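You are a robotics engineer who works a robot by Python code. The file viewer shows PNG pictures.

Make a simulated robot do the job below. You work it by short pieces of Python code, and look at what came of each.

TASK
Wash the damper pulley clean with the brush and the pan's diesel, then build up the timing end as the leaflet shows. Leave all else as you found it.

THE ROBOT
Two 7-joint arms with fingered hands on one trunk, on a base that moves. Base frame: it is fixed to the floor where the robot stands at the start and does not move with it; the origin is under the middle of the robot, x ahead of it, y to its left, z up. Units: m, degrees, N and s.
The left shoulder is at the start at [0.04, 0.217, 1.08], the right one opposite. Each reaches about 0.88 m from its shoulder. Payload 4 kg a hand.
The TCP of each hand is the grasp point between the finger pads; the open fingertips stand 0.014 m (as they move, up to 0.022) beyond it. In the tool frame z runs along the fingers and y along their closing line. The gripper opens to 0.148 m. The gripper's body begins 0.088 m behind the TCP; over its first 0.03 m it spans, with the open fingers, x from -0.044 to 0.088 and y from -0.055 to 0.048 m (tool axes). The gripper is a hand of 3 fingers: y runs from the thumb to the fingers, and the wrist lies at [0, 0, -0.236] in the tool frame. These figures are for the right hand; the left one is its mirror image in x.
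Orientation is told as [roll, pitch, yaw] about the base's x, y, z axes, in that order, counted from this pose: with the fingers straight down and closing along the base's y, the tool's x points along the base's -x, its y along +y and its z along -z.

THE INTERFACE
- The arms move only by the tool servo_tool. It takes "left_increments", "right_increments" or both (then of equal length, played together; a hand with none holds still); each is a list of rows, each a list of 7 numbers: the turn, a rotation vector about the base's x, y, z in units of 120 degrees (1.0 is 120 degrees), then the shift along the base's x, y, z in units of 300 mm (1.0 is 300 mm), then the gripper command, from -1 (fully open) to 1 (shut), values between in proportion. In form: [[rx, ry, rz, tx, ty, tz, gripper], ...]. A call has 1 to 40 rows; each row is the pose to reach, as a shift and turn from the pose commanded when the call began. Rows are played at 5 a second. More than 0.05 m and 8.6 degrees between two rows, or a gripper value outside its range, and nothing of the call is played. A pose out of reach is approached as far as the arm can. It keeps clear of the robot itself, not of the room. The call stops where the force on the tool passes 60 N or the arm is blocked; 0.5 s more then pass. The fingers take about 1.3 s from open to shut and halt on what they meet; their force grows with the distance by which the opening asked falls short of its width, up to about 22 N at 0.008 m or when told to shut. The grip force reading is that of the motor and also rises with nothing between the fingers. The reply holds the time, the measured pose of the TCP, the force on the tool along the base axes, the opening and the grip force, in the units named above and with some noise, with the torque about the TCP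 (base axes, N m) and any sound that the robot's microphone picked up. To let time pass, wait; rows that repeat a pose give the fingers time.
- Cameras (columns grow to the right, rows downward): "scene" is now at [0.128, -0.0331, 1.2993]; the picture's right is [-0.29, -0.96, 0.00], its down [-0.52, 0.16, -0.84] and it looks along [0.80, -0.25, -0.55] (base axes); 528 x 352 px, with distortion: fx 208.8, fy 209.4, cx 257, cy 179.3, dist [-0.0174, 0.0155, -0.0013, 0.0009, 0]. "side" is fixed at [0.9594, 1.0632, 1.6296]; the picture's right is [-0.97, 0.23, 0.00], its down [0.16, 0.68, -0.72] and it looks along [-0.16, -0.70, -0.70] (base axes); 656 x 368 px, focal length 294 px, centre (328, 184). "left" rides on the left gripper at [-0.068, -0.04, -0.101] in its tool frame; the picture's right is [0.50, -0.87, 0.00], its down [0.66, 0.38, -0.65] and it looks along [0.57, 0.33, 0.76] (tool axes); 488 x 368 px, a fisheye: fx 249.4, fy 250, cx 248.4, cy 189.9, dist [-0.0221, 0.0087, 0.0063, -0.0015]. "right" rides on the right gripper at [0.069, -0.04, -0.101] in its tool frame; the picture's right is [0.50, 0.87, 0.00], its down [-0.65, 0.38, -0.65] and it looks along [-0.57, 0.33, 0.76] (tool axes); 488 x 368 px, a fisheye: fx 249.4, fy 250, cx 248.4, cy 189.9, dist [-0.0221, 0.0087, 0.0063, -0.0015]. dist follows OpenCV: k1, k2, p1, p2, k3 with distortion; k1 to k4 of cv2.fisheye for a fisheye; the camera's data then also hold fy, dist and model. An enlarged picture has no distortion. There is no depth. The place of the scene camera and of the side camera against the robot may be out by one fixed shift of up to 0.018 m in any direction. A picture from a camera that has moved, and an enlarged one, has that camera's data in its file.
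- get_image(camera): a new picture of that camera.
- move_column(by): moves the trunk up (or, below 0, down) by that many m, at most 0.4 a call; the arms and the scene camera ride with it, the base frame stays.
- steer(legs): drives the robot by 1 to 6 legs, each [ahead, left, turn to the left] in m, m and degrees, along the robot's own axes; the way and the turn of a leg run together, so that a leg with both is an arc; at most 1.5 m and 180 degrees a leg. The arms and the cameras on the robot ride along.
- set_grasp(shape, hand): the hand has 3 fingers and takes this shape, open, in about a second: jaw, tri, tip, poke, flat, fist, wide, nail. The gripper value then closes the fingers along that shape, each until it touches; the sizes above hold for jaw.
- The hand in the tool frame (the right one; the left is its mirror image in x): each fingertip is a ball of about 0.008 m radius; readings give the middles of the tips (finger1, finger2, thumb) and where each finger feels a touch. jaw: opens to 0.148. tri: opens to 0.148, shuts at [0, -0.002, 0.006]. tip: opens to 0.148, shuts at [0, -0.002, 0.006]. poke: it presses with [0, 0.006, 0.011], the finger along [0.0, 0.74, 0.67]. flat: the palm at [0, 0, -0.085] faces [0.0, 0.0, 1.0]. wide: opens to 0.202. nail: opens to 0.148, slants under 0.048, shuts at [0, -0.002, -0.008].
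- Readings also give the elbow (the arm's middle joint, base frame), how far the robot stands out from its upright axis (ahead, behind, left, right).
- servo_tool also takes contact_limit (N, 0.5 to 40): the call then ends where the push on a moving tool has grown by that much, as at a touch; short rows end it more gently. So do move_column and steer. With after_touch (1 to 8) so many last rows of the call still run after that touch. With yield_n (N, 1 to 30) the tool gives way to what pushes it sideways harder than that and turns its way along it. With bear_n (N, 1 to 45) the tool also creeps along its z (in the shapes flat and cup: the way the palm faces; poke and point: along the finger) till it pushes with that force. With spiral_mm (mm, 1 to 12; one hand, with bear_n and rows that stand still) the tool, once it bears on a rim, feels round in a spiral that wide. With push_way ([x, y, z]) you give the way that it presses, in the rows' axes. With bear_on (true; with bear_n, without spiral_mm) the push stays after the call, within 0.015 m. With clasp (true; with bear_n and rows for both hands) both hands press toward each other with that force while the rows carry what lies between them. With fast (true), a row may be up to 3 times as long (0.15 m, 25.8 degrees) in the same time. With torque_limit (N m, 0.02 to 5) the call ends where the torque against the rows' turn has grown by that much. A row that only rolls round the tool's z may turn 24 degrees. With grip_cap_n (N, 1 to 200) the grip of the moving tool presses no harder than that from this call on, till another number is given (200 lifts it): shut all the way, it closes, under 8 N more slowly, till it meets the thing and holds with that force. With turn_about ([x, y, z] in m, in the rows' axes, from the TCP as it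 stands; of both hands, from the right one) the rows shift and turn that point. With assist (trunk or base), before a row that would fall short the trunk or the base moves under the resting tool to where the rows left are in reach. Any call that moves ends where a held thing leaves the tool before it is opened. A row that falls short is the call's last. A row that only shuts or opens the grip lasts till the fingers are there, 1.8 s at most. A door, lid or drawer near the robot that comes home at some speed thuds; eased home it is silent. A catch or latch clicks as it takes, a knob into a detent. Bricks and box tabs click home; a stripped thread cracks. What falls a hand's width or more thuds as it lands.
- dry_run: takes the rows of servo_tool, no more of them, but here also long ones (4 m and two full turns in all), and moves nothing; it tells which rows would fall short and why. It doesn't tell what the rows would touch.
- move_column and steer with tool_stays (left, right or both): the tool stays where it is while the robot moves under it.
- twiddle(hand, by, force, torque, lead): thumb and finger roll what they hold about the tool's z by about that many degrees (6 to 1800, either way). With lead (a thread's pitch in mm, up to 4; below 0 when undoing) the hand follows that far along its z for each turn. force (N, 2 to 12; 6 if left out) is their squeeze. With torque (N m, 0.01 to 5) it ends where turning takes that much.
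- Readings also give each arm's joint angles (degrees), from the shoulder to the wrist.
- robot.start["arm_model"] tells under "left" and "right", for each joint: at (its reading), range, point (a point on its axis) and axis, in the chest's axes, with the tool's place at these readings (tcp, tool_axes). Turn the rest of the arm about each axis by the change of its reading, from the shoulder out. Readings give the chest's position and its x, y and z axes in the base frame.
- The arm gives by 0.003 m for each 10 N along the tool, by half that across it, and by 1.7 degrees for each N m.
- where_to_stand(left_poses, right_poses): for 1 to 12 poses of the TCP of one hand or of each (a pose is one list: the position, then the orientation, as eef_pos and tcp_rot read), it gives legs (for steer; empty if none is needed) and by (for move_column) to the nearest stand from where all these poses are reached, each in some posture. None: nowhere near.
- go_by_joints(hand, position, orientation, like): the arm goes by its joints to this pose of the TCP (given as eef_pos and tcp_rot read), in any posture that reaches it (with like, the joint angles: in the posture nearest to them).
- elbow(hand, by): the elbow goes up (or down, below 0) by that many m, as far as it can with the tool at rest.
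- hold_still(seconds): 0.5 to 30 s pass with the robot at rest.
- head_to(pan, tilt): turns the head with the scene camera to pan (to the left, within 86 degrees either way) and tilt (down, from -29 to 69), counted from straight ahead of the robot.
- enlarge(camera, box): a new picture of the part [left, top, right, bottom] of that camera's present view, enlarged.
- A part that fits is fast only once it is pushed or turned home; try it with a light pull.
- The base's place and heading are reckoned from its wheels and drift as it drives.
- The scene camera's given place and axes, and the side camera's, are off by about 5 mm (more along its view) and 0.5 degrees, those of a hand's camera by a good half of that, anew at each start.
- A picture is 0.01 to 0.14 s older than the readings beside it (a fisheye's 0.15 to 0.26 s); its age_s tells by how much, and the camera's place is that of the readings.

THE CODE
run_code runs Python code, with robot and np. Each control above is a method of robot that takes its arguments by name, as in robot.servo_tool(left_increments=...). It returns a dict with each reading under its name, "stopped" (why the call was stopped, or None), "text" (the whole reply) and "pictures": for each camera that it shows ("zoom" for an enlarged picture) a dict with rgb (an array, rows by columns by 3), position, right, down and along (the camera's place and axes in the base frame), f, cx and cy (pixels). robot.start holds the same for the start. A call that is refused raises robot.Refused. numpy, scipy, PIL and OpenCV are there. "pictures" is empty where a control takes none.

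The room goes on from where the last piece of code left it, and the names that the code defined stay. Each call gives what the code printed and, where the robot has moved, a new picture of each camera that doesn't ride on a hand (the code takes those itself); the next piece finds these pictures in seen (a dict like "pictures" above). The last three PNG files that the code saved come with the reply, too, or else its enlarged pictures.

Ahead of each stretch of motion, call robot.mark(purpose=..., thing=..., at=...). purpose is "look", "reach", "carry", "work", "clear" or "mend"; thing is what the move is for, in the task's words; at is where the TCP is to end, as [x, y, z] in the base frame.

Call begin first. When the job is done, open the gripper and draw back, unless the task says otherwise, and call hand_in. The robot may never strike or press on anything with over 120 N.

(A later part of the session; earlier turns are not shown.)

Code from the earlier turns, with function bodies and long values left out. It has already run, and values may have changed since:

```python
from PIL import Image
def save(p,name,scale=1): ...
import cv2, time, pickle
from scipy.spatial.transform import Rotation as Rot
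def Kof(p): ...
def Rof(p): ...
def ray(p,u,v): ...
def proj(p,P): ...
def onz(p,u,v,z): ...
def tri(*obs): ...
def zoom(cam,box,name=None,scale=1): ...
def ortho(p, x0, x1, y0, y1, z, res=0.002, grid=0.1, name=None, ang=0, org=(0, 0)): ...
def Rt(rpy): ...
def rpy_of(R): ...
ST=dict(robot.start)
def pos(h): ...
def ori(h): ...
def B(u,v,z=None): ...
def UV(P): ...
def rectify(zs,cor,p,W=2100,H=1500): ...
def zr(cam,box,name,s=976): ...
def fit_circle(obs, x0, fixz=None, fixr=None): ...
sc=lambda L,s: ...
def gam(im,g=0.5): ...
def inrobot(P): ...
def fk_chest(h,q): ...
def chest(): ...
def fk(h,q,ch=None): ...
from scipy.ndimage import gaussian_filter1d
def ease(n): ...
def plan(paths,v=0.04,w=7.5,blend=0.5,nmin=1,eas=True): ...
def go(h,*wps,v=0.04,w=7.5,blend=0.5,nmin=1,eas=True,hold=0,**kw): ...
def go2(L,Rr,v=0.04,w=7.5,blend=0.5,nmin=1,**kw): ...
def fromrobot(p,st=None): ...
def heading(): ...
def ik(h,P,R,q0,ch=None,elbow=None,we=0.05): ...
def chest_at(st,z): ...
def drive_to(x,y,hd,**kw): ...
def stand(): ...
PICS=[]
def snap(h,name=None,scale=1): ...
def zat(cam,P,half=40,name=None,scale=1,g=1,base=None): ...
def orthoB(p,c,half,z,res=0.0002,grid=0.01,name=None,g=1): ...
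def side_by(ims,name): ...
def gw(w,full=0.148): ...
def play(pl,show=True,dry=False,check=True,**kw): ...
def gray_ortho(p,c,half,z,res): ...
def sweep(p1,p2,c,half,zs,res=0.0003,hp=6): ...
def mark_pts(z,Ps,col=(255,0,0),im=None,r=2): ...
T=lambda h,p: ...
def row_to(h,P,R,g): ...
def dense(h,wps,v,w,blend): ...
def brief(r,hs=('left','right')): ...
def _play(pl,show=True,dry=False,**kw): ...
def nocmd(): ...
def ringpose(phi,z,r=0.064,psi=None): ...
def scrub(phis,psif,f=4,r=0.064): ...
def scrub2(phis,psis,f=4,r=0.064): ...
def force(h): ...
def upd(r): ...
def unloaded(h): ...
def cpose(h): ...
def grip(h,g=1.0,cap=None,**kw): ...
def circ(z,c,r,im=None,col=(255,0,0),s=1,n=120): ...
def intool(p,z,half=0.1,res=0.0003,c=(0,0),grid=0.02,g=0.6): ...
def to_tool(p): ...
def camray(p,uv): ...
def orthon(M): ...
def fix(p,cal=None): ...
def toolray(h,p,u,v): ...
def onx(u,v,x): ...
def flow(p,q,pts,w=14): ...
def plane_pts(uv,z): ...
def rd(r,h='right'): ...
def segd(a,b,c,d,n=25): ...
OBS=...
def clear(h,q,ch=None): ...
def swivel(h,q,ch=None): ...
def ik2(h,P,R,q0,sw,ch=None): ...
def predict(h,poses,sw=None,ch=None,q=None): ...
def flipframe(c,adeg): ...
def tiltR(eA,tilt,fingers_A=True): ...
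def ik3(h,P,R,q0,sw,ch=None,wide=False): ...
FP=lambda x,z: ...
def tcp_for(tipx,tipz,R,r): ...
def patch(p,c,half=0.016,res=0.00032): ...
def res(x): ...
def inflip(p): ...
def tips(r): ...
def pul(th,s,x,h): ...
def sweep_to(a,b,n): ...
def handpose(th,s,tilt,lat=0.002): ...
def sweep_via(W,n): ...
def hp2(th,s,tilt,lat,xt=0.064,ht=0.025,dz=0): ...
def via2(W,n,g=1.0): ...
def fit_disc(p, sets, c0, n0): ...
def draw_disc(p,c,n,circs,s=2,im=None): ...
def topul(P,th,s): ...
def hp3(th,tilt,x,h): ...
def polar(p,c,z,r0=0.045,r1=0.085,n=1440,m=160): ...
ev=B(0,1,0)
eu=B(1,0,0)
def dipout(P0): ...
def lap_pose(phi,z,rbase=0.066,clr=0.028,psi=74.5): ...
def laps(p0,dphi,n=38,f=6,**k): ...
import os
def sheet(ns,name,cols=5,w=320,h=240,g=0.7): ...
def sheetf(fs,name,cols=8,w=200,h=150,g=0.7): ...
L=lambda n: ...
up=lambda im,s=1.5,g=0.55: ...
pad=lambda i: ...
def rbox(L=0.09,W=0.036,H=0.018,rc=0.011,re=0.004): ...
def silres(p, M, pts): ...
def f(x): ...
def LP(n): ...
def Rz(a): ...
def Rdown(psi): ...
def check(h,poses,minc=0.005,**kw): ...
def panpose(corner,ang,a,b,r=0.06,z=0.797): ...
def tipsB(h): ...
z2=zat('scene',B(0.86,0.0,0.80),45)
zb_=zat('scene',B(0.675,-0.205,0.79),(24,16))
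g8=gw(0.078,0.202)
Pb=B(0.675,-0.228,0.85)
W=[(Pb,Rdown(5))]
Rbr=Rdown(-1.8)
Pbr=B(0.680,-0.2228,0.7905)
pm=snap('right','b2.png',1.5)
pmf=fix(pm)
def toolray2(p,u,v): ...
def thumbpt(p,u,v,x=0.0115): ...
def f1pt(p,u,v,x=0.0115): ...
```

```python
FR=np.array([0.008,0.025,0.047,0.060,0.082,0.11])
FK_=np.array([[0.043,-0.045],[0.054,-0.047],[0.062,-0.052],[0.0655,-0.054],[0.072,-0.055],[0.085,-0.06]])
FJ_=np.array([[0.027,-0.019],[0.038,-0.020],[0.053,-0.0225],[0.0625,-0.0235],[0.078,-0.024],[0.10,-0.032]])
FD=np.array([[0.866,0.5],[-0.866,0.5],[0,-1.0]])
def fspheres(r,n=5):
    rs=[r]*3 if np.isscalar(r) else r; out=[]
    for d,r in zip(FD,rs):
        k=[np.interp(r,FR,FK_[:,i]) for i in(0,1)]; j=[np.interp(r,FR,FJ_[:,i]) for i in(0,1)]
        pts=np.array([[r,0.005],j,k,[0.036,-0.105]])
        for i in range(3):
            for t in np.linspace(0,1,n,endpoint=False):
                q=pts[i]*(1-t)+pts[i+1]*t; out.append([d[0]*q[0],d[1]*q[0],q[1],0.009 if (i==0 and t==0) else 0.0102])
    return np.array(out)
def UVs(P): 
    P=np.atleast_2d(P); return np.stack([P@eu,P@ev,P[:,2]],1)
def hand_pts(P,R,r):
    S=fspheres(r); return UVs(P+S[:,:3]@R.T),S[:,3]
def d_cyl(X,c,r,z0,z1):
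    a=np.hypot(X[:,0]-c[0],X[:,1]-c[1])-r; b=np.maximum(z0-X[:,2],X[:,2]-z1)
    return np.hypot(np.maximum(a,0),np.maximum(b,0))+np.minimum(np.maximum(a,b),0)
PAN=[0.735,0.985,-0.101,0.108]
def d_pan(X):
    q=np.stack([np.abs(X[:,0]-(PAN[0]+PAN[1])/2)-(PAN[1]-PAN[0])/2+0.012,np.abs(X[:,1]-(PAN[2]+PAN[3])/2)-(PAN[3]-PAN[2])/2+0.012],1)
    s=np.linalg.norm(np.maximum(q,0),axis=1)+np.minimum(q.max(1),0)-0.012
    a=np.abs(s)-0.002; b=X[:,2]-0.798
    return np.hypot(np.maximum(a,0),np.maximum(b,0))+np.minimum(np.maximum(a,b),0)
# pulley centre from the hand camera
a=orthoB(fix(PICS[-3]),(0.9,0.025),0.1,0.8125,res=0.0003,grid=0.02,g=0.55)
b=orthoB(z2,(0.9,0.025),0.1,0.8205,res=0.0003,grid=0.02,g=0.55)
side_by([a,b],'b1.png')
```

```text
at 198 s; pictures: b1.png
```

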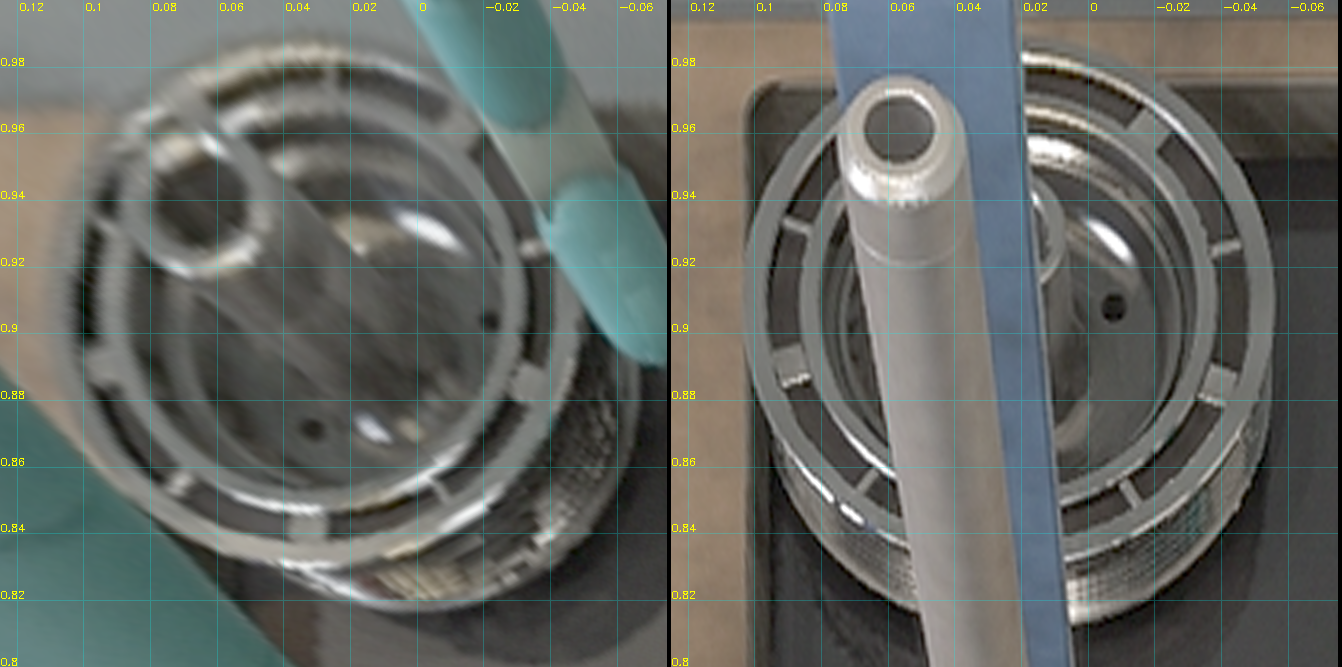

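```python
PC=np.array([0.908,0.027])
BRM=np.array([[x,y,z] for x in(-0.018,-0.009,0,0.009,0.018) for y in np.linspace(-0.0145,0.0755,13) for z in(-0.004,0.012,0.028)])
def scrub_clear(P,R):
    X,rr=hand_pts(P,R,[0.0265,0.0245,0.022]); Y=UVs(P+BRM@R.T)
    return dict(f_pan=(d_pan(X)-rr).min(),f_ring=(d_cyl(X,PC,0.0785,0.76,0.8125)-rr).min(),f_hub=(d_cyl(X,PC,0.018,0.76,0.8345)-rr).min(),
                b_pan=d_pan(Y).min(),b_ring=d_cyl(Y,PC,0.0785,0.76,0.8125).min(),b_hub=d_cyl(Y,PC,0.018,0.76,0.8345).min(),wall=(1.045-X[:,0]-rr).min())
fm=lambda d:{k:round(float(v),3) for k,v in d.items()}
Rdip=Rdown(-12); Pdip=B(0.787,-0.048,0.793)
print(fm(scrub_clear(Pdip,Rdip)),fm(scrub_clear(Pdip+B(0,0.02,0),Rdip)))
Rsc=Rdown(12)
def lappt(a,z=0.841,R=None):
    R=Rsc if R is None else R
    c=R@np.array([0,0.018,0]); d=np.array([np.cos(np.radians(a)),np.sin(np.radians(a))])
    for rad in np.arange(0.061,0.11,0.001):
        P=B(*(PC+d*rad),z)-c; s=scrub_clear(P,R)
        if min(s['f_hub'],s['b_hub'])>0.009: return P,rad,s
LAPA=np.arange(0,360,15); LAPR=[lappt(a) for a in LAPA]
print([(int(a),round(l[1],3),round(l[2]['wall'],3)) for a,l in zip(LAPA,LAPR)])
print(check('right',[(Pdip+[0,0,0.05],Rdip),(Pdip,Rdip)]+[(l[0],Rsc) for l in LAPR[::2]]))
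```

```text
{'f_pan': 0.01, 'f_ring': 0.013, 'f_hub': 0.061, 'b_pan': 0.027, 'b_ring': 0.029, 'b_hub': 0.089, 'wall': 0.203} {'f_pan': 0.01, 'f_ring': 0.005, 'f_hub': 0.052, 'b_pan': 0.027, 'b_ring': 0.028, 'b_hub': 0.088, 'wall': 0.203}
[(0, np.float64(0.061), np.float64(0.029)), (15, np.float64(0.061), np.float64(0.031)), (30, np.float64(0.062), np.float64(0.036)), (45, np.float64(0.061), np.float64(0.047)), (60, np.float64(0.061), np.float64(0.059)), (75, np.float64(0.062), np.float64(0.074)), (90, np.float64(0.069), np.float64(0.09)), (105, np.float64(0.077), np.float64(0.11)), (120, np.float64(0.079), np.float64(0.129)), (135, np.float64(0.075), np.float64(0.143)), (150, np.float64(0.064), np.float64(0.145)), (165, np.float64(0.061), np.float64(0.149)), (180, np.float64(0.061), np.float64(0.151)), (195, np.float64(0.061), np.float64(0.149)), (210, np.float64(0.061), np.float64(0.142)), (225, np.float64(0.061), np.float64(0.133)), (240, np.float64(0.061), np.float64(0.12)), (255, np.float64(0.067), np.float64(0.107)), (270, np.float64(0.085), np.float64(0.09)), (285, np.float64(0.087), np.float64(0.067)), (300, np.float64(0.085), np.float64(0.047)), (315, np.float64(0.088), np.float64(0.027)), (330, np.float64(0.081), np.float64(0.02)), (345, np.float64(0.061), np.float64(0.031))]
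[ 0.787 -0.048  0.843] q [  91.   50. -119.  102. -116.   74.  151.] err 0.000 (np.float64(0.053), 'wrist-strip')
[ 0.787 -0.048  0.793] q [  83.   49. -116.   97. -119.   70.  152.] err 0.000 (np.float64(0.053), 'wrist-strip')
[0.977 0.011 0.841] q [  79.   17. -114.   11.  -91.   88.   63.] err 0.004 (np.float64(0.005), 'wrist-wall')
[0.97  0.042 0.841] q [  79.   14. -115.   11.  -91.   88.   66.] err 0.007 (np.float64(0.003), 'upper-strip')
[0.947 0.064 0.841] q [  80.   16. -111.   21.  -96.   87.   74.] err 0.000 (np.float64(0.013), 'upper-strip')
[0.916 0.08  0.841] q [  84.   21. -112.   41.  -98.   82.   90.] err 0.000 (np.float64(0.048), 'upper-strip')
[0.877 0.079 0.841] q [  86.   27. -114.   59. -102.   79.  105.] err 0.000 (np.float64(0.041), 'wrist-pattern')
[0.861 0.043 0.841] q [  88.   34. -115.   71. -105.   76.  111.] err 0.000 (np.float64(0.062), 'wrist-pattern')
[0.855 0.011 0.841] q [  88.   39. -115.   78. -106.   76.  113.] err 0.000 (np.float64(0.088), 'wrist-pattern')
[ 0.863 -0.019  0.841] q [  88.   43. -115.   79. -107.   75.  110.] err 0.000 (np.float64(0.114), 'wrist-strip')
[ 0.886 -0.042  0.841] q [  88.   44. -115.   75. -106.   76.  104.] err 0.000 (np.float64(0.092), 'wrist-wall')
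[ 0.916 -0.074  0.841] q [  87.   46. -113.   68. -104.   77.   95.] err 0.000 (np.float64(0.062), 'wrist-wall')
[ 0.959 -0.063  0.841] q [  84.   38. -111.   48. -100.   81.   81.] err 0.000 (np.float64(0.019), 'wrist-wall')
[ 0.986 -0.029  0.841] q [  79.   21. -113.   11.  -91.   89.   59.] err 0.001 (np.float64(-0.008), 'wrist-wall')
False
at 198 s; pictures: none, as the robot has not moved
```

```python
REF2=zat('scene',B(0.9,0.01,0.81),(24,16)); REF2s=zat('side',B(0.905,0.02,0.81),(24,14))
nocmd(); gb=gw(0.037,0.202)
P0,R0_=cpose('right')
W=[(P0+[0,0,0.045],R0_),(Pdip+B(-0.03,-0.06,0.062),Rdip),(Pdip+[0,0,0.04],Rdip),(Pdip+[0,0,0.008],Rdip)]
assert check('right',W)
robot.mark(purpose='carry',thing='brush',at=list(Pdip))
r=go('right',*[(p,R,gb) for p,R in W],v=0.035)
print(ST['right_fingertips'])
pm=snap('right','b2.png',1.5)
zc_=zat('scene',Pdip,(30,20),'b1.png',1.5,g=0.7)
```

```text
[ 0.68  -0.222  0.836] q [  85.   83. -119.  130. -135.   77.  140.] err 0.000 (np.float64(0.057), 'elbow-leafL')
[ 0.757 -0.108  0.855] q [  95.   61. -122.  114. -120.   75.  153.] err 0.000 (np.float64(0.064), 'wrist-strip')
[ 0.787 -0.048  0.833] q [  90.   50. -118.  101. -116.   73.  152.] err 0.000 (np.float64(0.053), 'wrist-strip')
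[ 0.787 -0.048  0.801] q [  84.   49. -117.   98. -118.   71.  152.] err 0.000 (np.float64(0.053), 'wrist-strip')
t=200.9 stop=None
 right uvz=[ 0.7886 -0.0479  0.8031] rot=[-0.3, -0.3, -11.7] F=[0.3, -1.4, -0.7] T=[-0.03, -0.02, -0.03] w=0.0425 gf=15.1 el=[ 0.72 -0.31  1.11]
   touch=[[0.0177, 0.0088, 0.004], [-0.018, 0.0087, 0.0023], [-0.0002, -0.015, 0.0013]]
  stops so far: 1, the hardest at 67 N
[[0.0229, 0.0092, 0.0036], [-0.0233, 0.0084, 0.0033], [0.0001, -0.0207, 0.0028]]
at 201 s; pictures: scene, side, b2.png, b1.png
```

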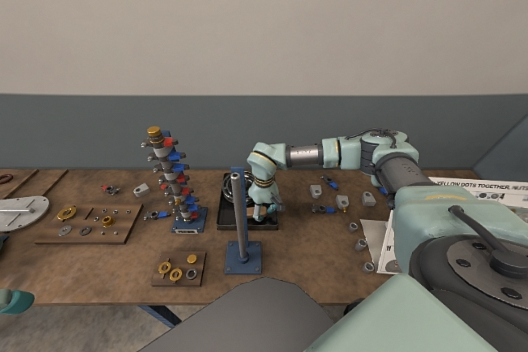

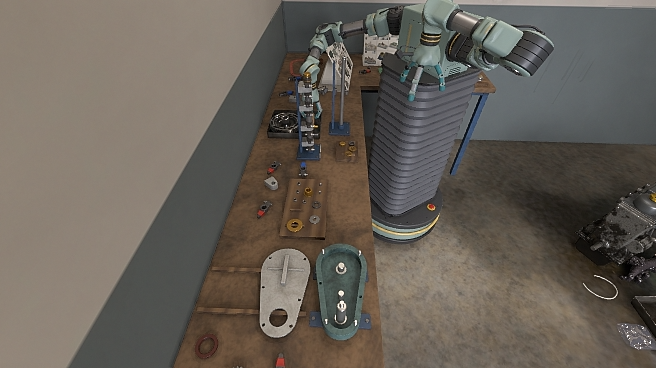

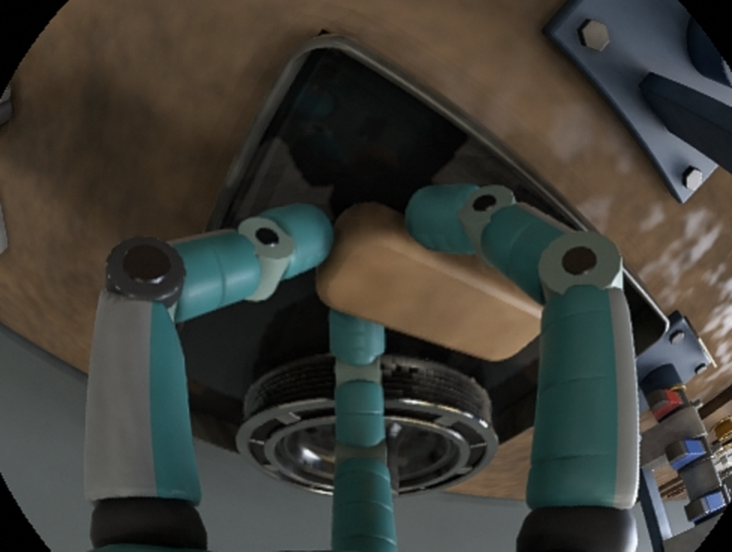

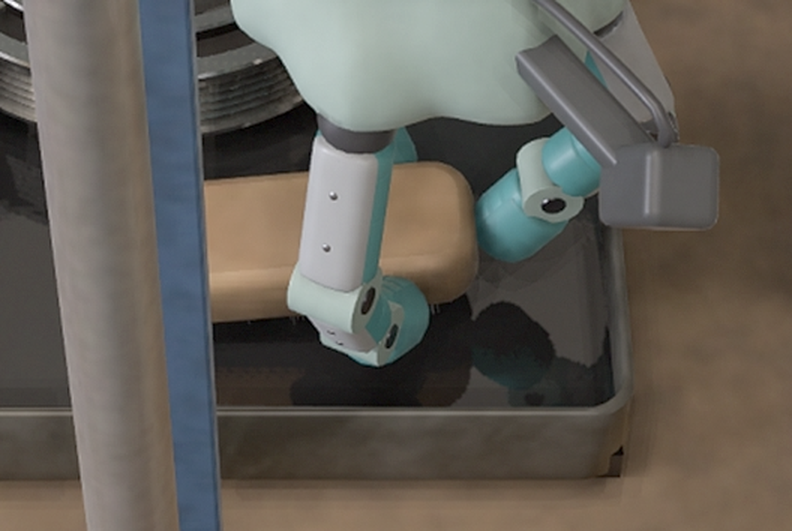

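```python
robot.mark(purpose='work',thing='brush in the diesel',at=list(Pdip))
r=go('right',(Pdip+[0,0,-0.003],Rdip,gb),v=0.004,contact_limit=2.5,eas=False)
zd_=pos('right')[2]; print('dip z',zd_)
Pq=Pdip.copy(); Pq[2]=zd_+0.001
r=go('right',(Pq+B(-0.002,0.016,0),Rdip,gb),(Pq+B(0,-0.004,0),Rdip,gb),(Pq+B(-0.002,0.012,0),Rdip,gb),v=0.008,blend=0.3)
from scipy.interpolate import interp1d
LP_=np.array([l[0] for l in LAPR]); LP_=gaussian_filter1d(LP_,0.6,axis=0,mode='wrap'); cc=LP_.mean(0); LP_=cc+(LP_-cc)*1.015
lapf=lambda a:interp1d(np.r_[LAPA,360],np.vstack([LP_,LP_[:1]]),axis=0)(np.mod(a,360))
print(min(min(scrub_clear(lapf(a),Rsc)[k] for k in('f_hub','b_hub')) for a in range(0,360,5)))
Ps=lapf(210)
robot.mark(purpose='work',thing='damper pulley',at=list(Ps))
r=go('right',(Pq+B(0,0.008,0.05),Rdip,gb),(Ps+B(-0.02,-0.01,0.02),Rsc,gb),(Ps+[0,0,0.006],Rsc,gb),v=0.03)
r=go('right',(Ps+[0,0,-0.005],Rsc,gb),v=0.004,contact_limit=3,eas=False)
zr_=pos('right')[2]
```

```text
t=202.5 stop=stopped in row 4 (right hand): the force on the tool changed by as much as was asked; the commanded pose now lies on the row's line, as far along as the tool got
 right uvz=[ 0.7867 -0.0479  0.7922] rot=[-0.2, -0.3, -11.7] F=[0.0, -0.8, 0.9] T=[0.04, 0.01, 0.0] w=0.0413 gf=15.2 el=[ 0.72 -0.31  1.11]
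   touch=[[0.0187, 0.009, 0.0028], [-0.0183, 0.0089, 0.0034], [-0.0001, -0.014, 0.0018]]
  stops so far: 1, the hardest at 67 N | stopped in row 4 (right hand): the force on the tool changed by as much as was asked; the commanded pose now lies on the row's line, as far along as the tool got
dip z 0.7922
t=204.9 stop=None
 right uvz=[ 0.783  -0.0356  0.794 ] rot=[-0.2, 0.2, -12.4] F=[-0.4, 0.9, -0.2] T=[-0.01, 0.02, -0.01] w=0.0418 gf=14.1 el=[ 0.72 -0.3   1.1 ]
   touch=[[0.0178, 0.0106, 0.0044], [-0.0185, 0.0093, 0.0041], [0.0006, -0.0139, 0.002]]
  stops so far: 1, the hardest at 67 N
0.005568780375333995
t=207.2 stop=None
 right uvz=[ 0.8628 -0.0194  0.8463] rot=[-0.2, 0.2, 11.6] F=[-0.9, 0.0, -0.3] T=[-0.02, -0.01, -0.05] w=0.042 gf=13.2 el=[ 0.73 -0.27  1.14]
   touch=[[0.0176, 0.0096, 0.0042], [-0.018, 0.0068, 0.0037], [-0.0001, -0.0137, 0.0032]]
  stops so far: 1, the hardest at 67 N
t=208.7 stop=stopped in row 3 (right hand): the force on the tool changed by as much as was asked; the commanded pose now lies on the row's line, as far along as the tool got
 right uvz=[ 0.865  -0.02    0.8397] rot=[0.1, 0.2, 11.6] F=[-0.6, 0.9, 1.2] T=[0.0, 0.0, 0.0] w=0.0423 gf=13.7 el=[ 0.74 -0.26  1.14]
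   touch=[[0.0178, 0.0089, 0.003], [-0.0178, 0.0096, 0.0033], [-0.0005, -0.0137, 0.0022]]
  stops so far: 1, the hardest at 67 N | stopped in row 3 (right hand): the force on the tool changed by as much as was asked; the commanded pose now lies on the row's line, as far along as the tool got
at 209 s; pictures: scene, side
```

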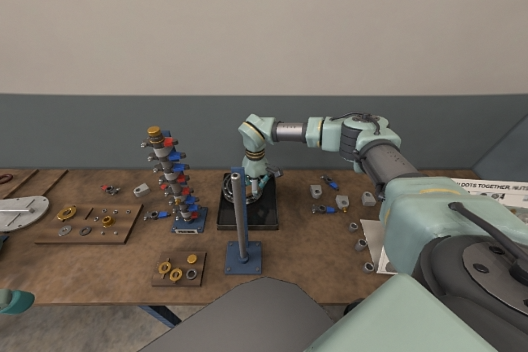

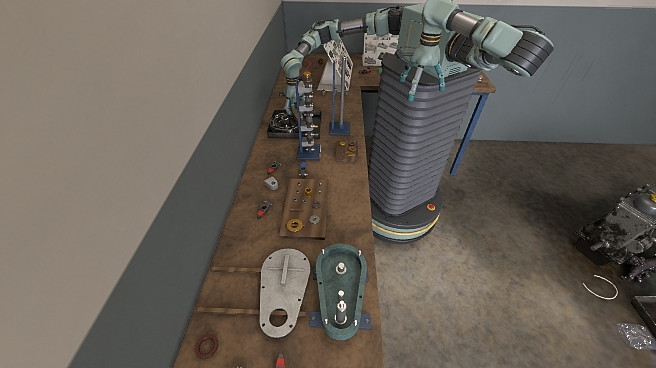

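```python
def strokes(angs,F=5,R=None):
    R=Rsc if R is None else R
    z0=cpose('right')[0][2]
    rows=[]
    for a in angs:
        P=lapf(a).copy(); P[2]=z0; rows.append((P,R,gb))
    r=play({'right':rows},bear_n=F)
    print(ST['right_fingertips'])
    return r
t=np.arange(1,25)
r=strokes(210+58*np.sin(2*np.pi*t/12))
pm=snap('right','b2.png',1.5)
zc_=zat('side',B(0.88,0,0.82),(27,18),'b1.png',1.3,g=0.6)
```

```text
t=215.0 stop=None
 right uvz=[ 0.8635 -0.0184  0.8391] rot=[0.3, 0.2, 12.1] F=[-1.5, 0.8, 5.7] T=[0.01, 0.01, 0.01] w=0.0429 gf=14.6 el=[ 0.74 -0.26  1.14]
   touch=[[0.0178, 0.0098, 0.0031], [-0.0177, 0.0086, 0.003], [-0.0001, -0.0128, 0.0025]]
  stops so far: 1, the hardest at 67 N
[[0.0231, 0.0097, 0.0024], [-0.0225, 0.0089, 0.0035], [0.0002, -0.0201, 0.0023]]
at 215 s; pictures: scene, side, b2.png, b1.png
```

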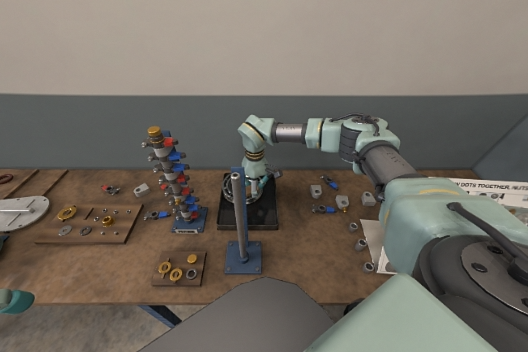

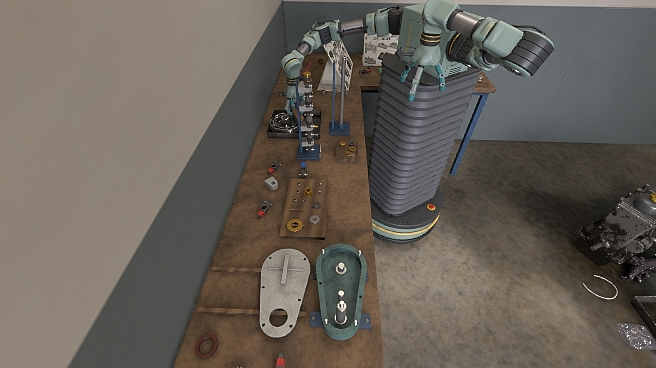

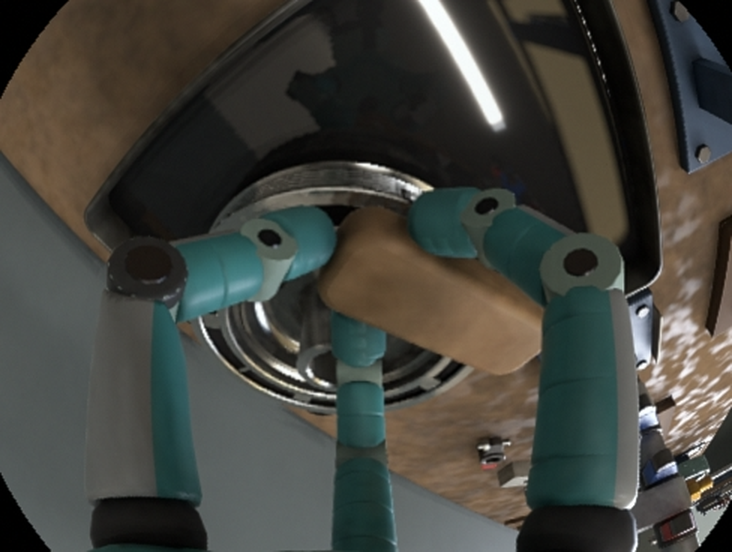

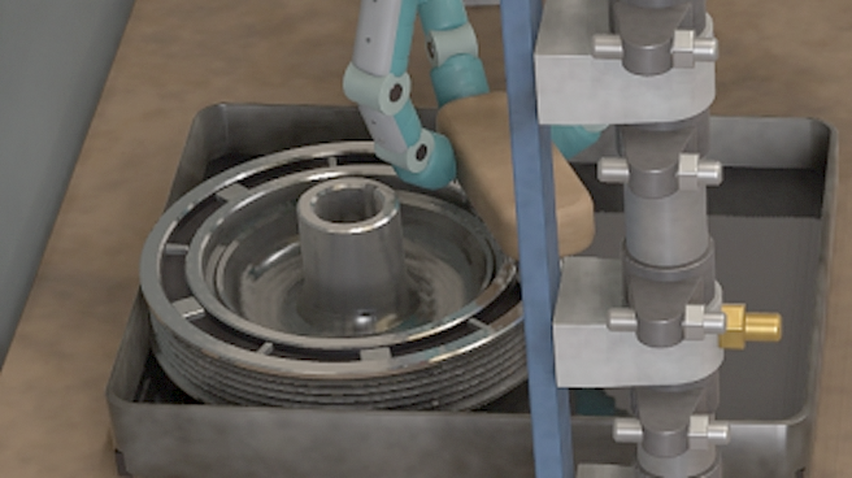

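```python
now=zat('side',B(0.905,0.02,0.81),(24,14))
def sideo(p,c): return orthoB(p,c,(0.11,0.14),0.822,res=0.0005,grid=None,g=1)
ims=[sideo(LP('017'),(0.892,-0.008)),sideo(LP('206'),(0.903,0.0)),sideo(REF2s,(0.912,0.030)),sideo(now,(0.912,0.030))]
Image.fromarray(gam(np.concatenate([np.concatenate(ims[:2],1),np.concatenate(ims[2:],1)],0),0.6)).save('b1.png')
```

```text
Traceback (most recent call last):
  File "code112", line 5, in <module>
    Image.fromarray(gam(np.concatenate([np.concatenate(ims[:2],1),np.concatenate(ims[2:],1)],0),0.6)).save('b1.png')
                                        ~~~~~~~~~~~~~~^^^^^^^^^^^
ValueError: all the input array dimensions except for the concatenation axis must match exactly, but along dimension 0, the array at index 0 has size 440 and the array at index 1 has size 441
at 215 s; pictures: 448_zoom.png
```

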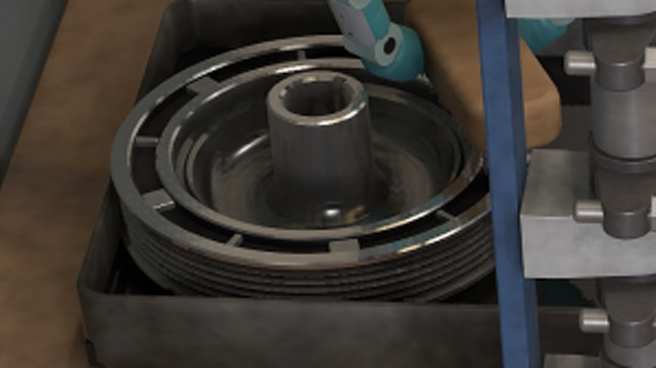

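```python
def tile(ims,name,cols=2,g=1):
    H=max(i.shape[0] for i in ims); W=max(i.shape[1] for i in ims)
    ims=[np.pad(i,((0,H-i.shape[0]+3),(0,W-i.shape[1]+3),(0,0))) for i in ims]
    while len(ims)%cols: ims.append(ims[0]*0)
    Image.fromarray(gam(np.concatenate([np.concatenate(ims[i:i+cols],1) for i in range(0,len(ims),cols)],0),g)).save(name)
tile(ims,'b1.png',2,0.6)
```

```text
at 215 s; pictures: b1.png
```

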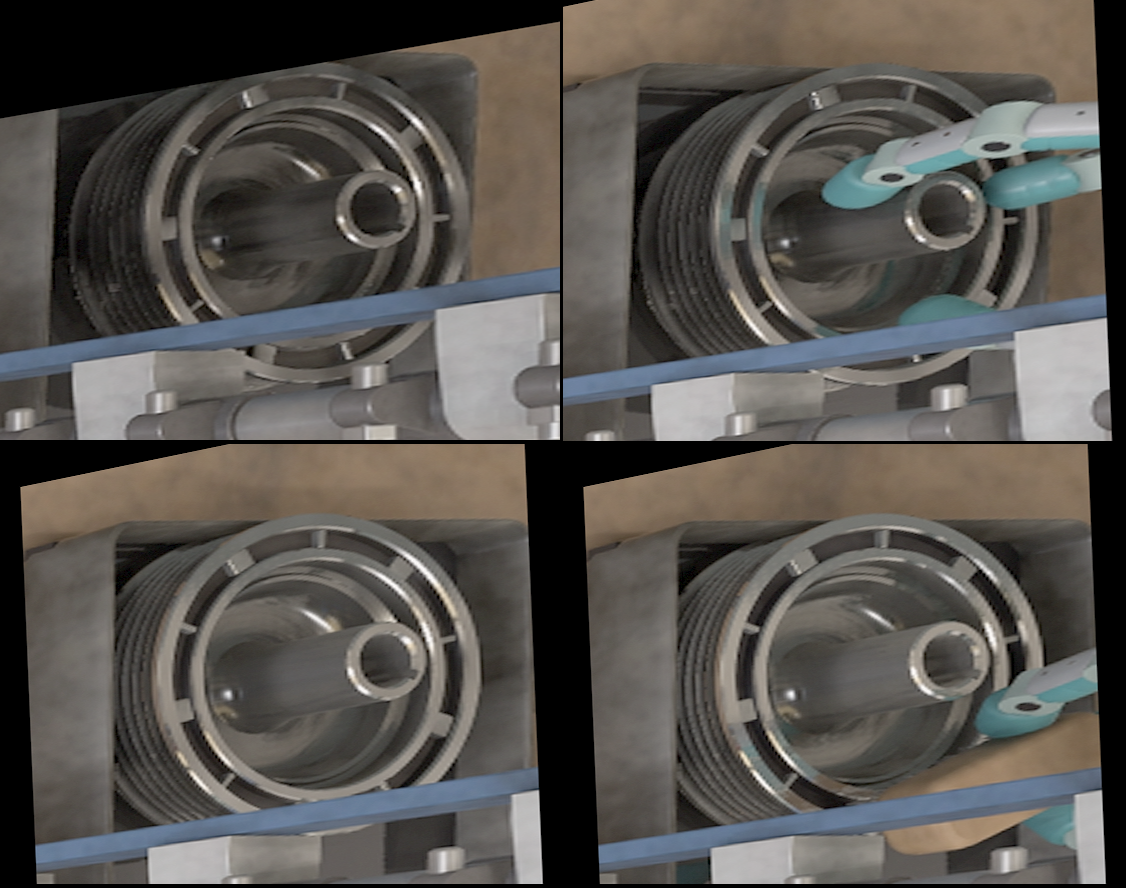

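```python
def lin(im): 
    x=im/255.; return np.where(x<0.04045,x/12.92,((x+0.055)/1.055)**2.4)
def box(im,x,y,w=8,h=8): return lin(im[y-h:y+h,x-w:x+w].astype(float)).mean()
pts={'hub':[(290,222),(300,222),(302,226),(302,226)],'groove':[(118,215),(122,215),(135,225),(135,225)],'dish':[(240,160),(230,160),(250,170),(250,170)],'panwall':[(25,220),(30,220),(70,220),(70,220)],'bench':[(520,150),(520,100),(300,40),(300,40)],'pocket':[(212,122),(212,122),(203,150),(203,150)]}
for k,v in pts.items(): print(k,[round(box(im,*p,*((3,3) if k=='pocket' else (10,10))),4) for im,p in zip(ims,v)])
sides=sorted(f for f in os.listdir('pics') if f.endswith('_side.png')); print(len(sides))
S=LP('017'); base=seen['side']
cu,cv_=proj(base,B(0.9,0.0,0.81)); print(cu,cv_)
cr=[np.array(Image.open('pics/'+f).convert('RGB'))[int(cv_)-16:int(cv_)+18,int(cu)-24:int(cu)+22] for f in sides]
cr=[np.ascontiguousarray(cv2.resize(c,None,fx=4,fy=4,interpolation=cv2.INTER_CUBIC)) for c in cr]
for c,f in zip(cr,sides): cv2.putText(c,f[:3],(2,12),0,0.5,(255,255,0),1)
tile(cr,'b1.png',10,0.6)
```

```text
hub [np.float64(0.0122), np.float64(0.0167), np.float64(0.0278), np.float64(0.0342)]
groove [np.float64(0.003), np.float64(0.0067), np.float64(0.0115), np.float64(0.0172)]
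dish [np.float64(0.0216), np.float64(0.0312), np.float64(0.0403), np.float64(0.0506)]
panwall [np.float64(0.0335), np.float64(0.0456), np.float64(0.0467), np.float64(0.0437)]
bench [np.float64(0.0429), np.float64(0.0822), np.float64(0.0578), np.float64(0.0452)]
pocket [np.float64(0.0067), np.float64(0.0116), np.float64(0.0063), np.float64(0.0046)]
72
287.4434305261504 121.94003498946086
at 215 s; pictures: b1.png
```

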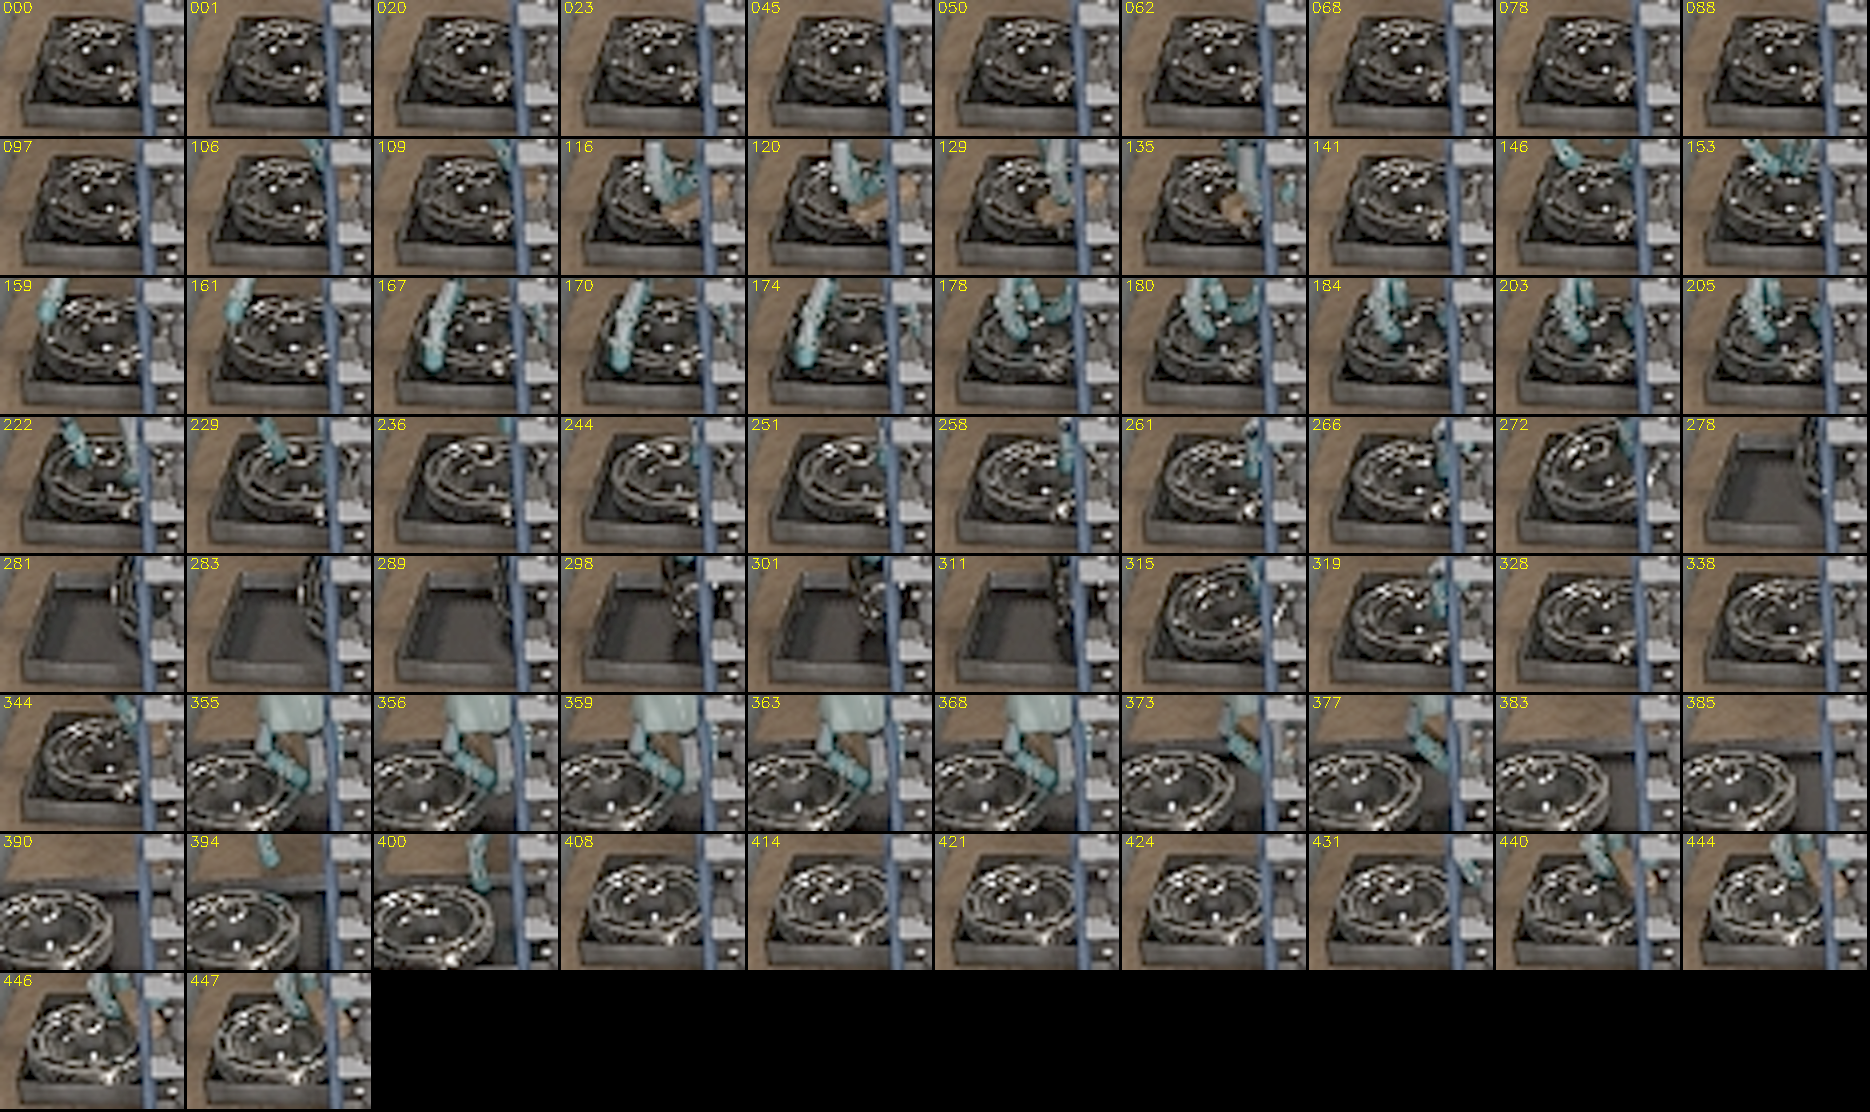

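```python
TONES=[]
def tone(show=None):
    v=[]
    for i in range(3):
        z=zat('side',B(0.905,0.02,0.81),(24,14),base=base); im=sideo(z,(0.912,0.030))
        v.append([box(im,302,226,14,10),box(im,138,225,14,30),box(im,250,170,10,10),box(im,70,220,15,30)])
    v=np.mean(v,0); TONES.append((ST['t'],v,im))
    print('tone hub %.4f groove %.4f dish %.4f wall %.4f'%tuple(v))
    if show: tile([TONES[0][2],im],show,2,0.6)
tone()
angs=np.r_[np.linspace(210,60,9)[1:],np.linspace(60,300,13)[1:],np.linspace(300,60,13)[1:],np.linspace(60,210,9)[1:]]
print(len(angs))
r=strokes(angs)
tone('b1.png')
```

```text
tone hub 0.0340 groove 0.0170 dish 0.0507 wall 0.0412
40
t=219.3 stop=stopped in row 19 (right hand): the held thing left the tool; the commanded pose is now the measured one
 right uvz=[ 0.8831 -0.0431  0.8411] rot=[-0.3, -0.3, 12.0] F=[0.4, -1.0, 2.0] T=[-0.01, -0.03, -0.01] w=0.0417 gf=12.5 el=[ 0.73 -0.28  1.14]
   touch=[[0.0185, 0.0086, 0.0028], [-0.0167, 0.0069, 0.0027], None]
  stops so far: 1, the hardest at 67 N | stopped in row 19 (right hand): the held thing left the tool; the commanded pose is now the measured one
[[0.0235, 0.008, 0.0033], [-0.0233, 0.007, 0.0027], [0.0002, -0.0201, 0.0023]]
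tone hub 0.0378 groove 0.0461 dish 0.0218 wall 0.0449
at 220 s; pictures: scene, side, b1.png
```

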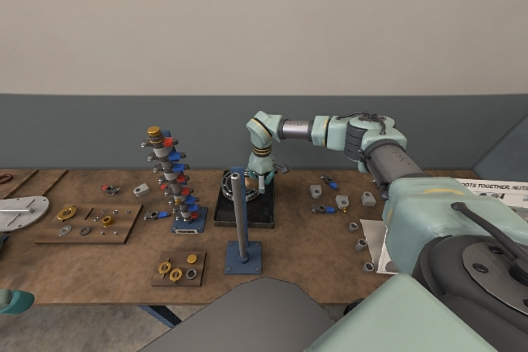

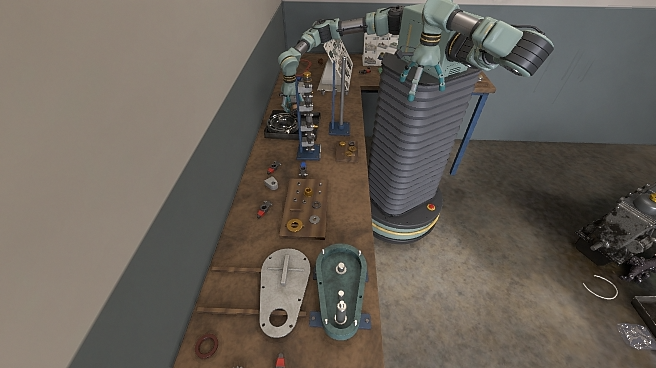

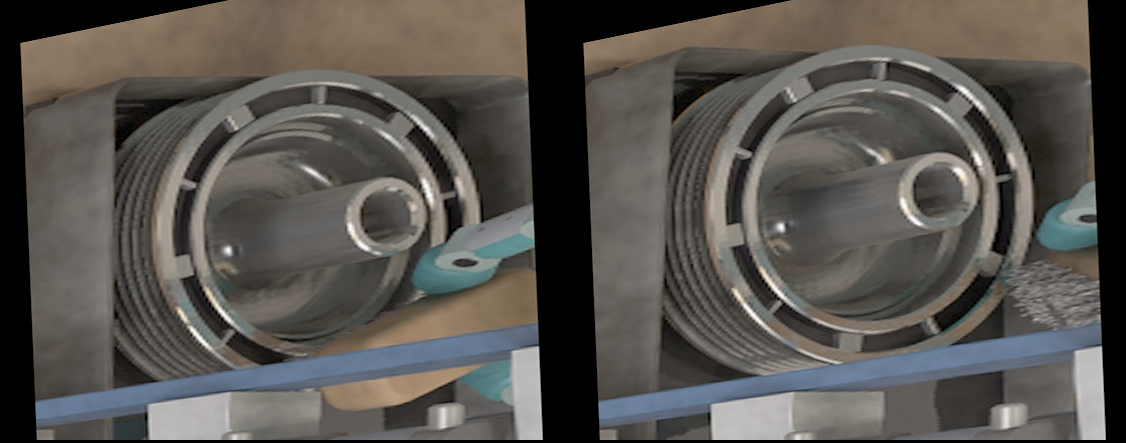

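```python
pm=snap('right','b2.png',1.5); pmf=fix(pm)
zc_=zat('side',B(0.88,-0.02,0.83),(27,18),'b1.png',1.3,g=0.6)
z2=zat('scene',B(0.87,-0.01,0.82),(36,24),'b3.png',1.5,g=0.6)
```

```text
at 220 s; pictures: b2.png, b1.png, b3.png
```

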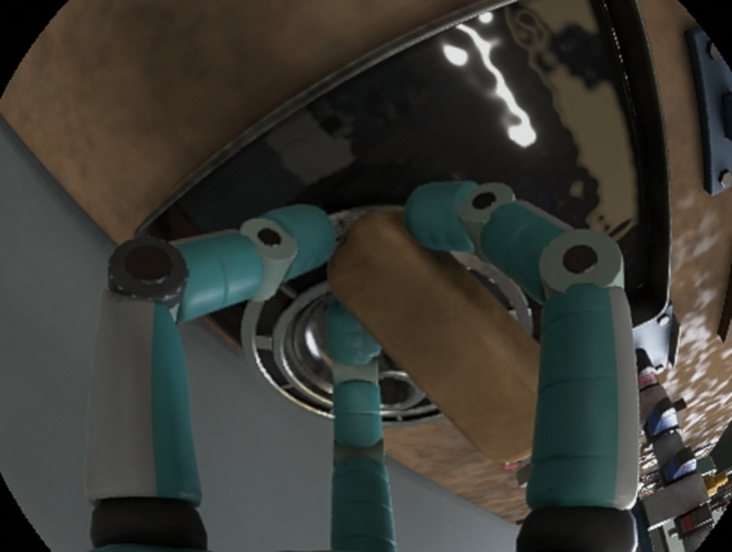

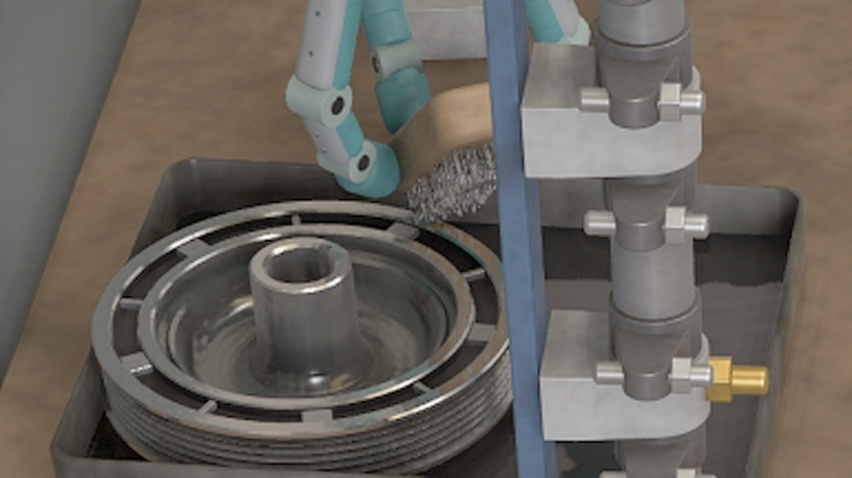

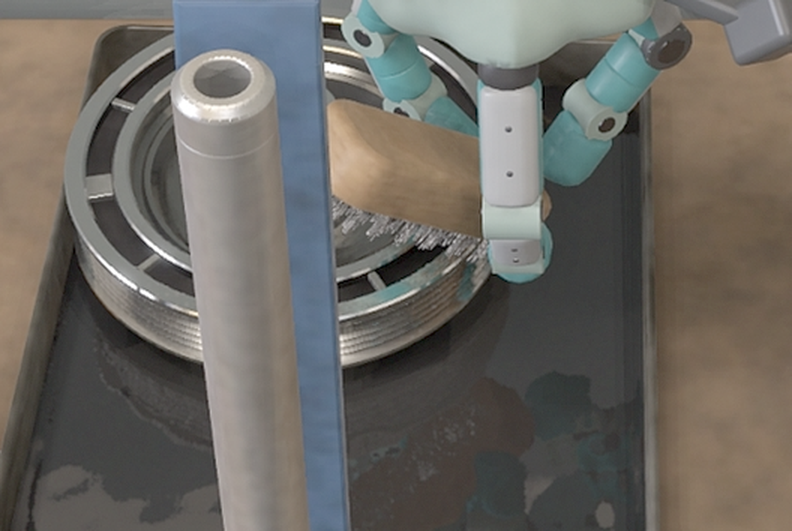

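```python
nocmd(); P0,R0_=cpose('right')
Rp=Rdown(-8); Rp=Rot.from_rotvec(np.radians(15)*Rp[:,0]).as_matrix()@Rp
print('tool y',Rp[:,1].round(2),'tool z',Rp[:,2].round(2))
tgt=B(0.685,-0.228,0.803)
W=[(P0+B(-0.01,-0.02,0.025),R0_),(B(0.74,-0.19,0.86),Rp),(tgt+[0,0,0.02],Rp),(tgt,Rp)]
ok=check('right',W); print(ok)
if ok and Rp[2,1]<0:
    robot.mark(purpose='mend',thing='brush',at=list(tgt))
    r=go('right',*[(p,R,gb) for p,R in W],v=0.03,w=5)
    r=go('right',(tgt+[0,0,-0.012],Rp,gb),v=0.004,contact_limit=1.5,eas=False)
    zc_=zat('scene',tgt,(30,20),'b1.png',1.5,g=0.7)
```

```text
tool y [ 0.13  0.96 -0.26] tool z [-0.04 -0.26 -0.97]
[ 0.873 -0.063  0.866] q [  76.   52.  -88.   83. -127.   96.   99.] err 0.000 (np.float64(0.077), 'elbow-leafL')
[ 0.74 -0.19  0.86] q [  60.   68.  -78.  120. -151.  119.  128.] err 0.000 (np.float64(0.027), 'elbow-leafL')
[ 0.685 -0.228  0.823] q [  33.   71.  -58.  129. -161.  120.  130.] err 0.000 (np.float64(0.012), 'elbow-leafL')
[ 0.685 -0.228  0.803] q [  29.   69.  -57.  127. -163.  118.  130.] err 0.000 (np.float64(0.008), 'elbow-leafL')
True
t=223.0 stop=None
 right uvz=[ 0.6841 -0.2266  0.8026] rot=[-14.8, 0.4, -7.9] F=[0.1, 0.3, -0.1] T=[-0.03, 0.0, 0.01] w=0.0424 gf=14.4 el=[ 0.67 -0.42  1.15]
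   touch=[[0.0179, 0.0079, 0.003], [-0.0176, 0.0069, 0.0031], None]
  stops so far: 1, the hardest at 67 N
t=224.4 stop=stopped in row 3 (right hand): the force on the tool changed by as much as was asked; the commanded pose now lies on the row's line, as far along as the tool got
 right uvz=[ 0.6855 -0.2269  0.7938] rot=[-14.8, 0.4, -7.9] F=[-0.5, -0.7, 0.0] T=[-0.04, -0.01, 0.01] w=0.0422 gf=11.4 el=[ 0.67 -0.42  1.14]
   touch=[[0.0191, 0.0085, 0.0042], [-0.018, 0.0075, 0.003], None]
  stops so far: 1, the hardest at 67 N | stopped in row 3 (right hand): the force on the tool changed by as much as was asked; the commanded pose now lies on the row's line, as far along as the tool got
at 224 s; pictures: scene, side, b1.png
```

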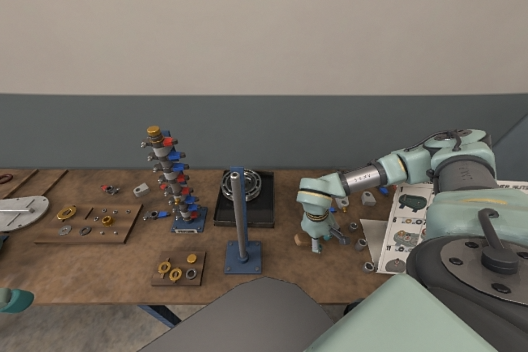

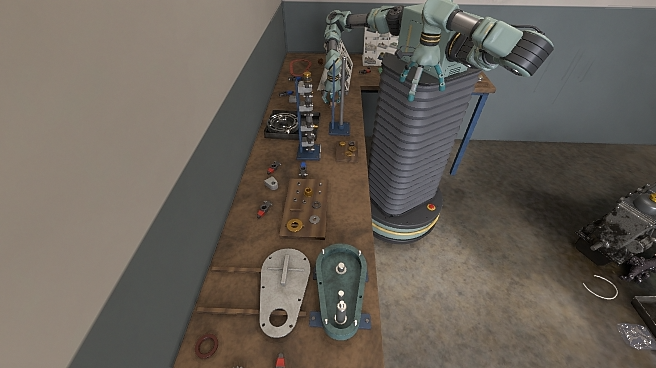

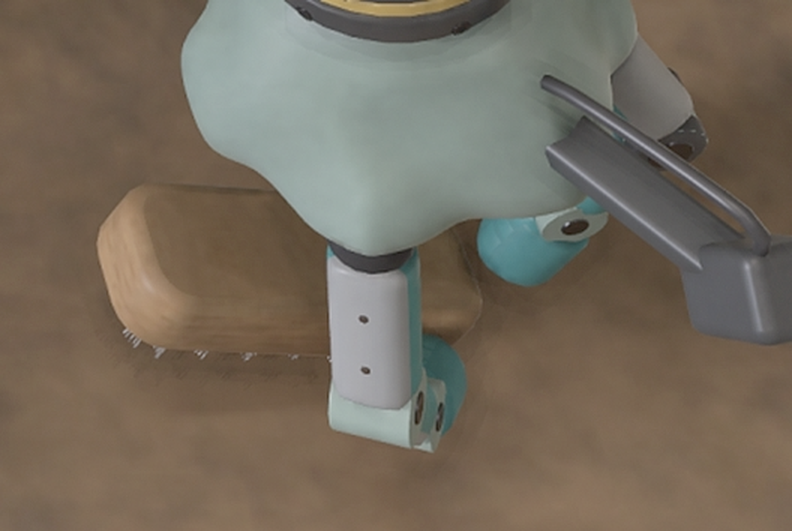

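```python
P0,R0_=cpose('right')
r=play({'right':[(P0+[0,0,0.0005*i],R0_,gw(w,0.202)) for i,w in enumerate((0.046,0.052,0.062,0.075))]},check=False)
Ph=B(0.915,0.028,0.875); Rh=Rdown(60)
W=[(P0+B(0,0.005,0.05),R0_),(B(0.82,-0.08,0.88),Rdown(30)),(Ph,Rh)]
assert check('right',W)
robot.mark(purpose='reach',thing='damper pulley',at=list(Ph-[0,0,0.045]))
r=go('right',*[(p,R,gw(0.07,0.202)) for p,R in W],v=0.04)
pm=snap('right','b2.png',1.5); pmf=fix(pm)
a=orthoB(pmf,(0.9,0.025),0.12,0.8125,res=0.0004,grid=0.02,g=0.55)
zb_=zat('scene',B(0.685,-0.195,0.79),(24,16))
b=orthoB(zb_,(0.685,-0.195),0.08,0.803,res=0.0003,grid=0.02,g=0.7)
side_by([a,b],'b1.png')
```

```text
t=226.1 stop=None
 right uvz=[ 0.6853 -0.2277  0.7936] rot=[-14.8, 0.4, -7.9] F=[-0.2, -0.3, -0.1] T=[0.01, 0.0, -0.01] w=0.0742 gf=0.1 el=[ 0.67 -0.43  1.14]
  stops so far: 1, the hardest at 67 N
[ 0.685 -0.222  0.844] q [  79.   73. -110.  131. -145.  102.  146.] err 0.000 (np.float64(0.046), 'elbow-leafL')
[ 0.82 -0.08  0.88] q [  94.   56. -114.   99. -115.   82.   97.] err 0.000 (np.float64(0.096), 'wrist-strip')
[0.915 0.028 0.875] q [  88.   33. -108.   58. -106.   86.   47.] err 0.000 (np.float64(0.063), 'wrist-wall')
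t=229.4 stop=None
 right uvz=[0.9161 0.0282 0.8771] rot=[0.0, -0.4, 59.9] F=[-0.8, 0.1, -0.1] T=[-0.01, 0.01, -0.01] w=0.0709 gf=0.1 el=[ 0.75 -0.2   1.17]
  stops so far: 1, the hardest at 67 N
at 229 s; pictures: scene, side, b2.png, b1.png
```

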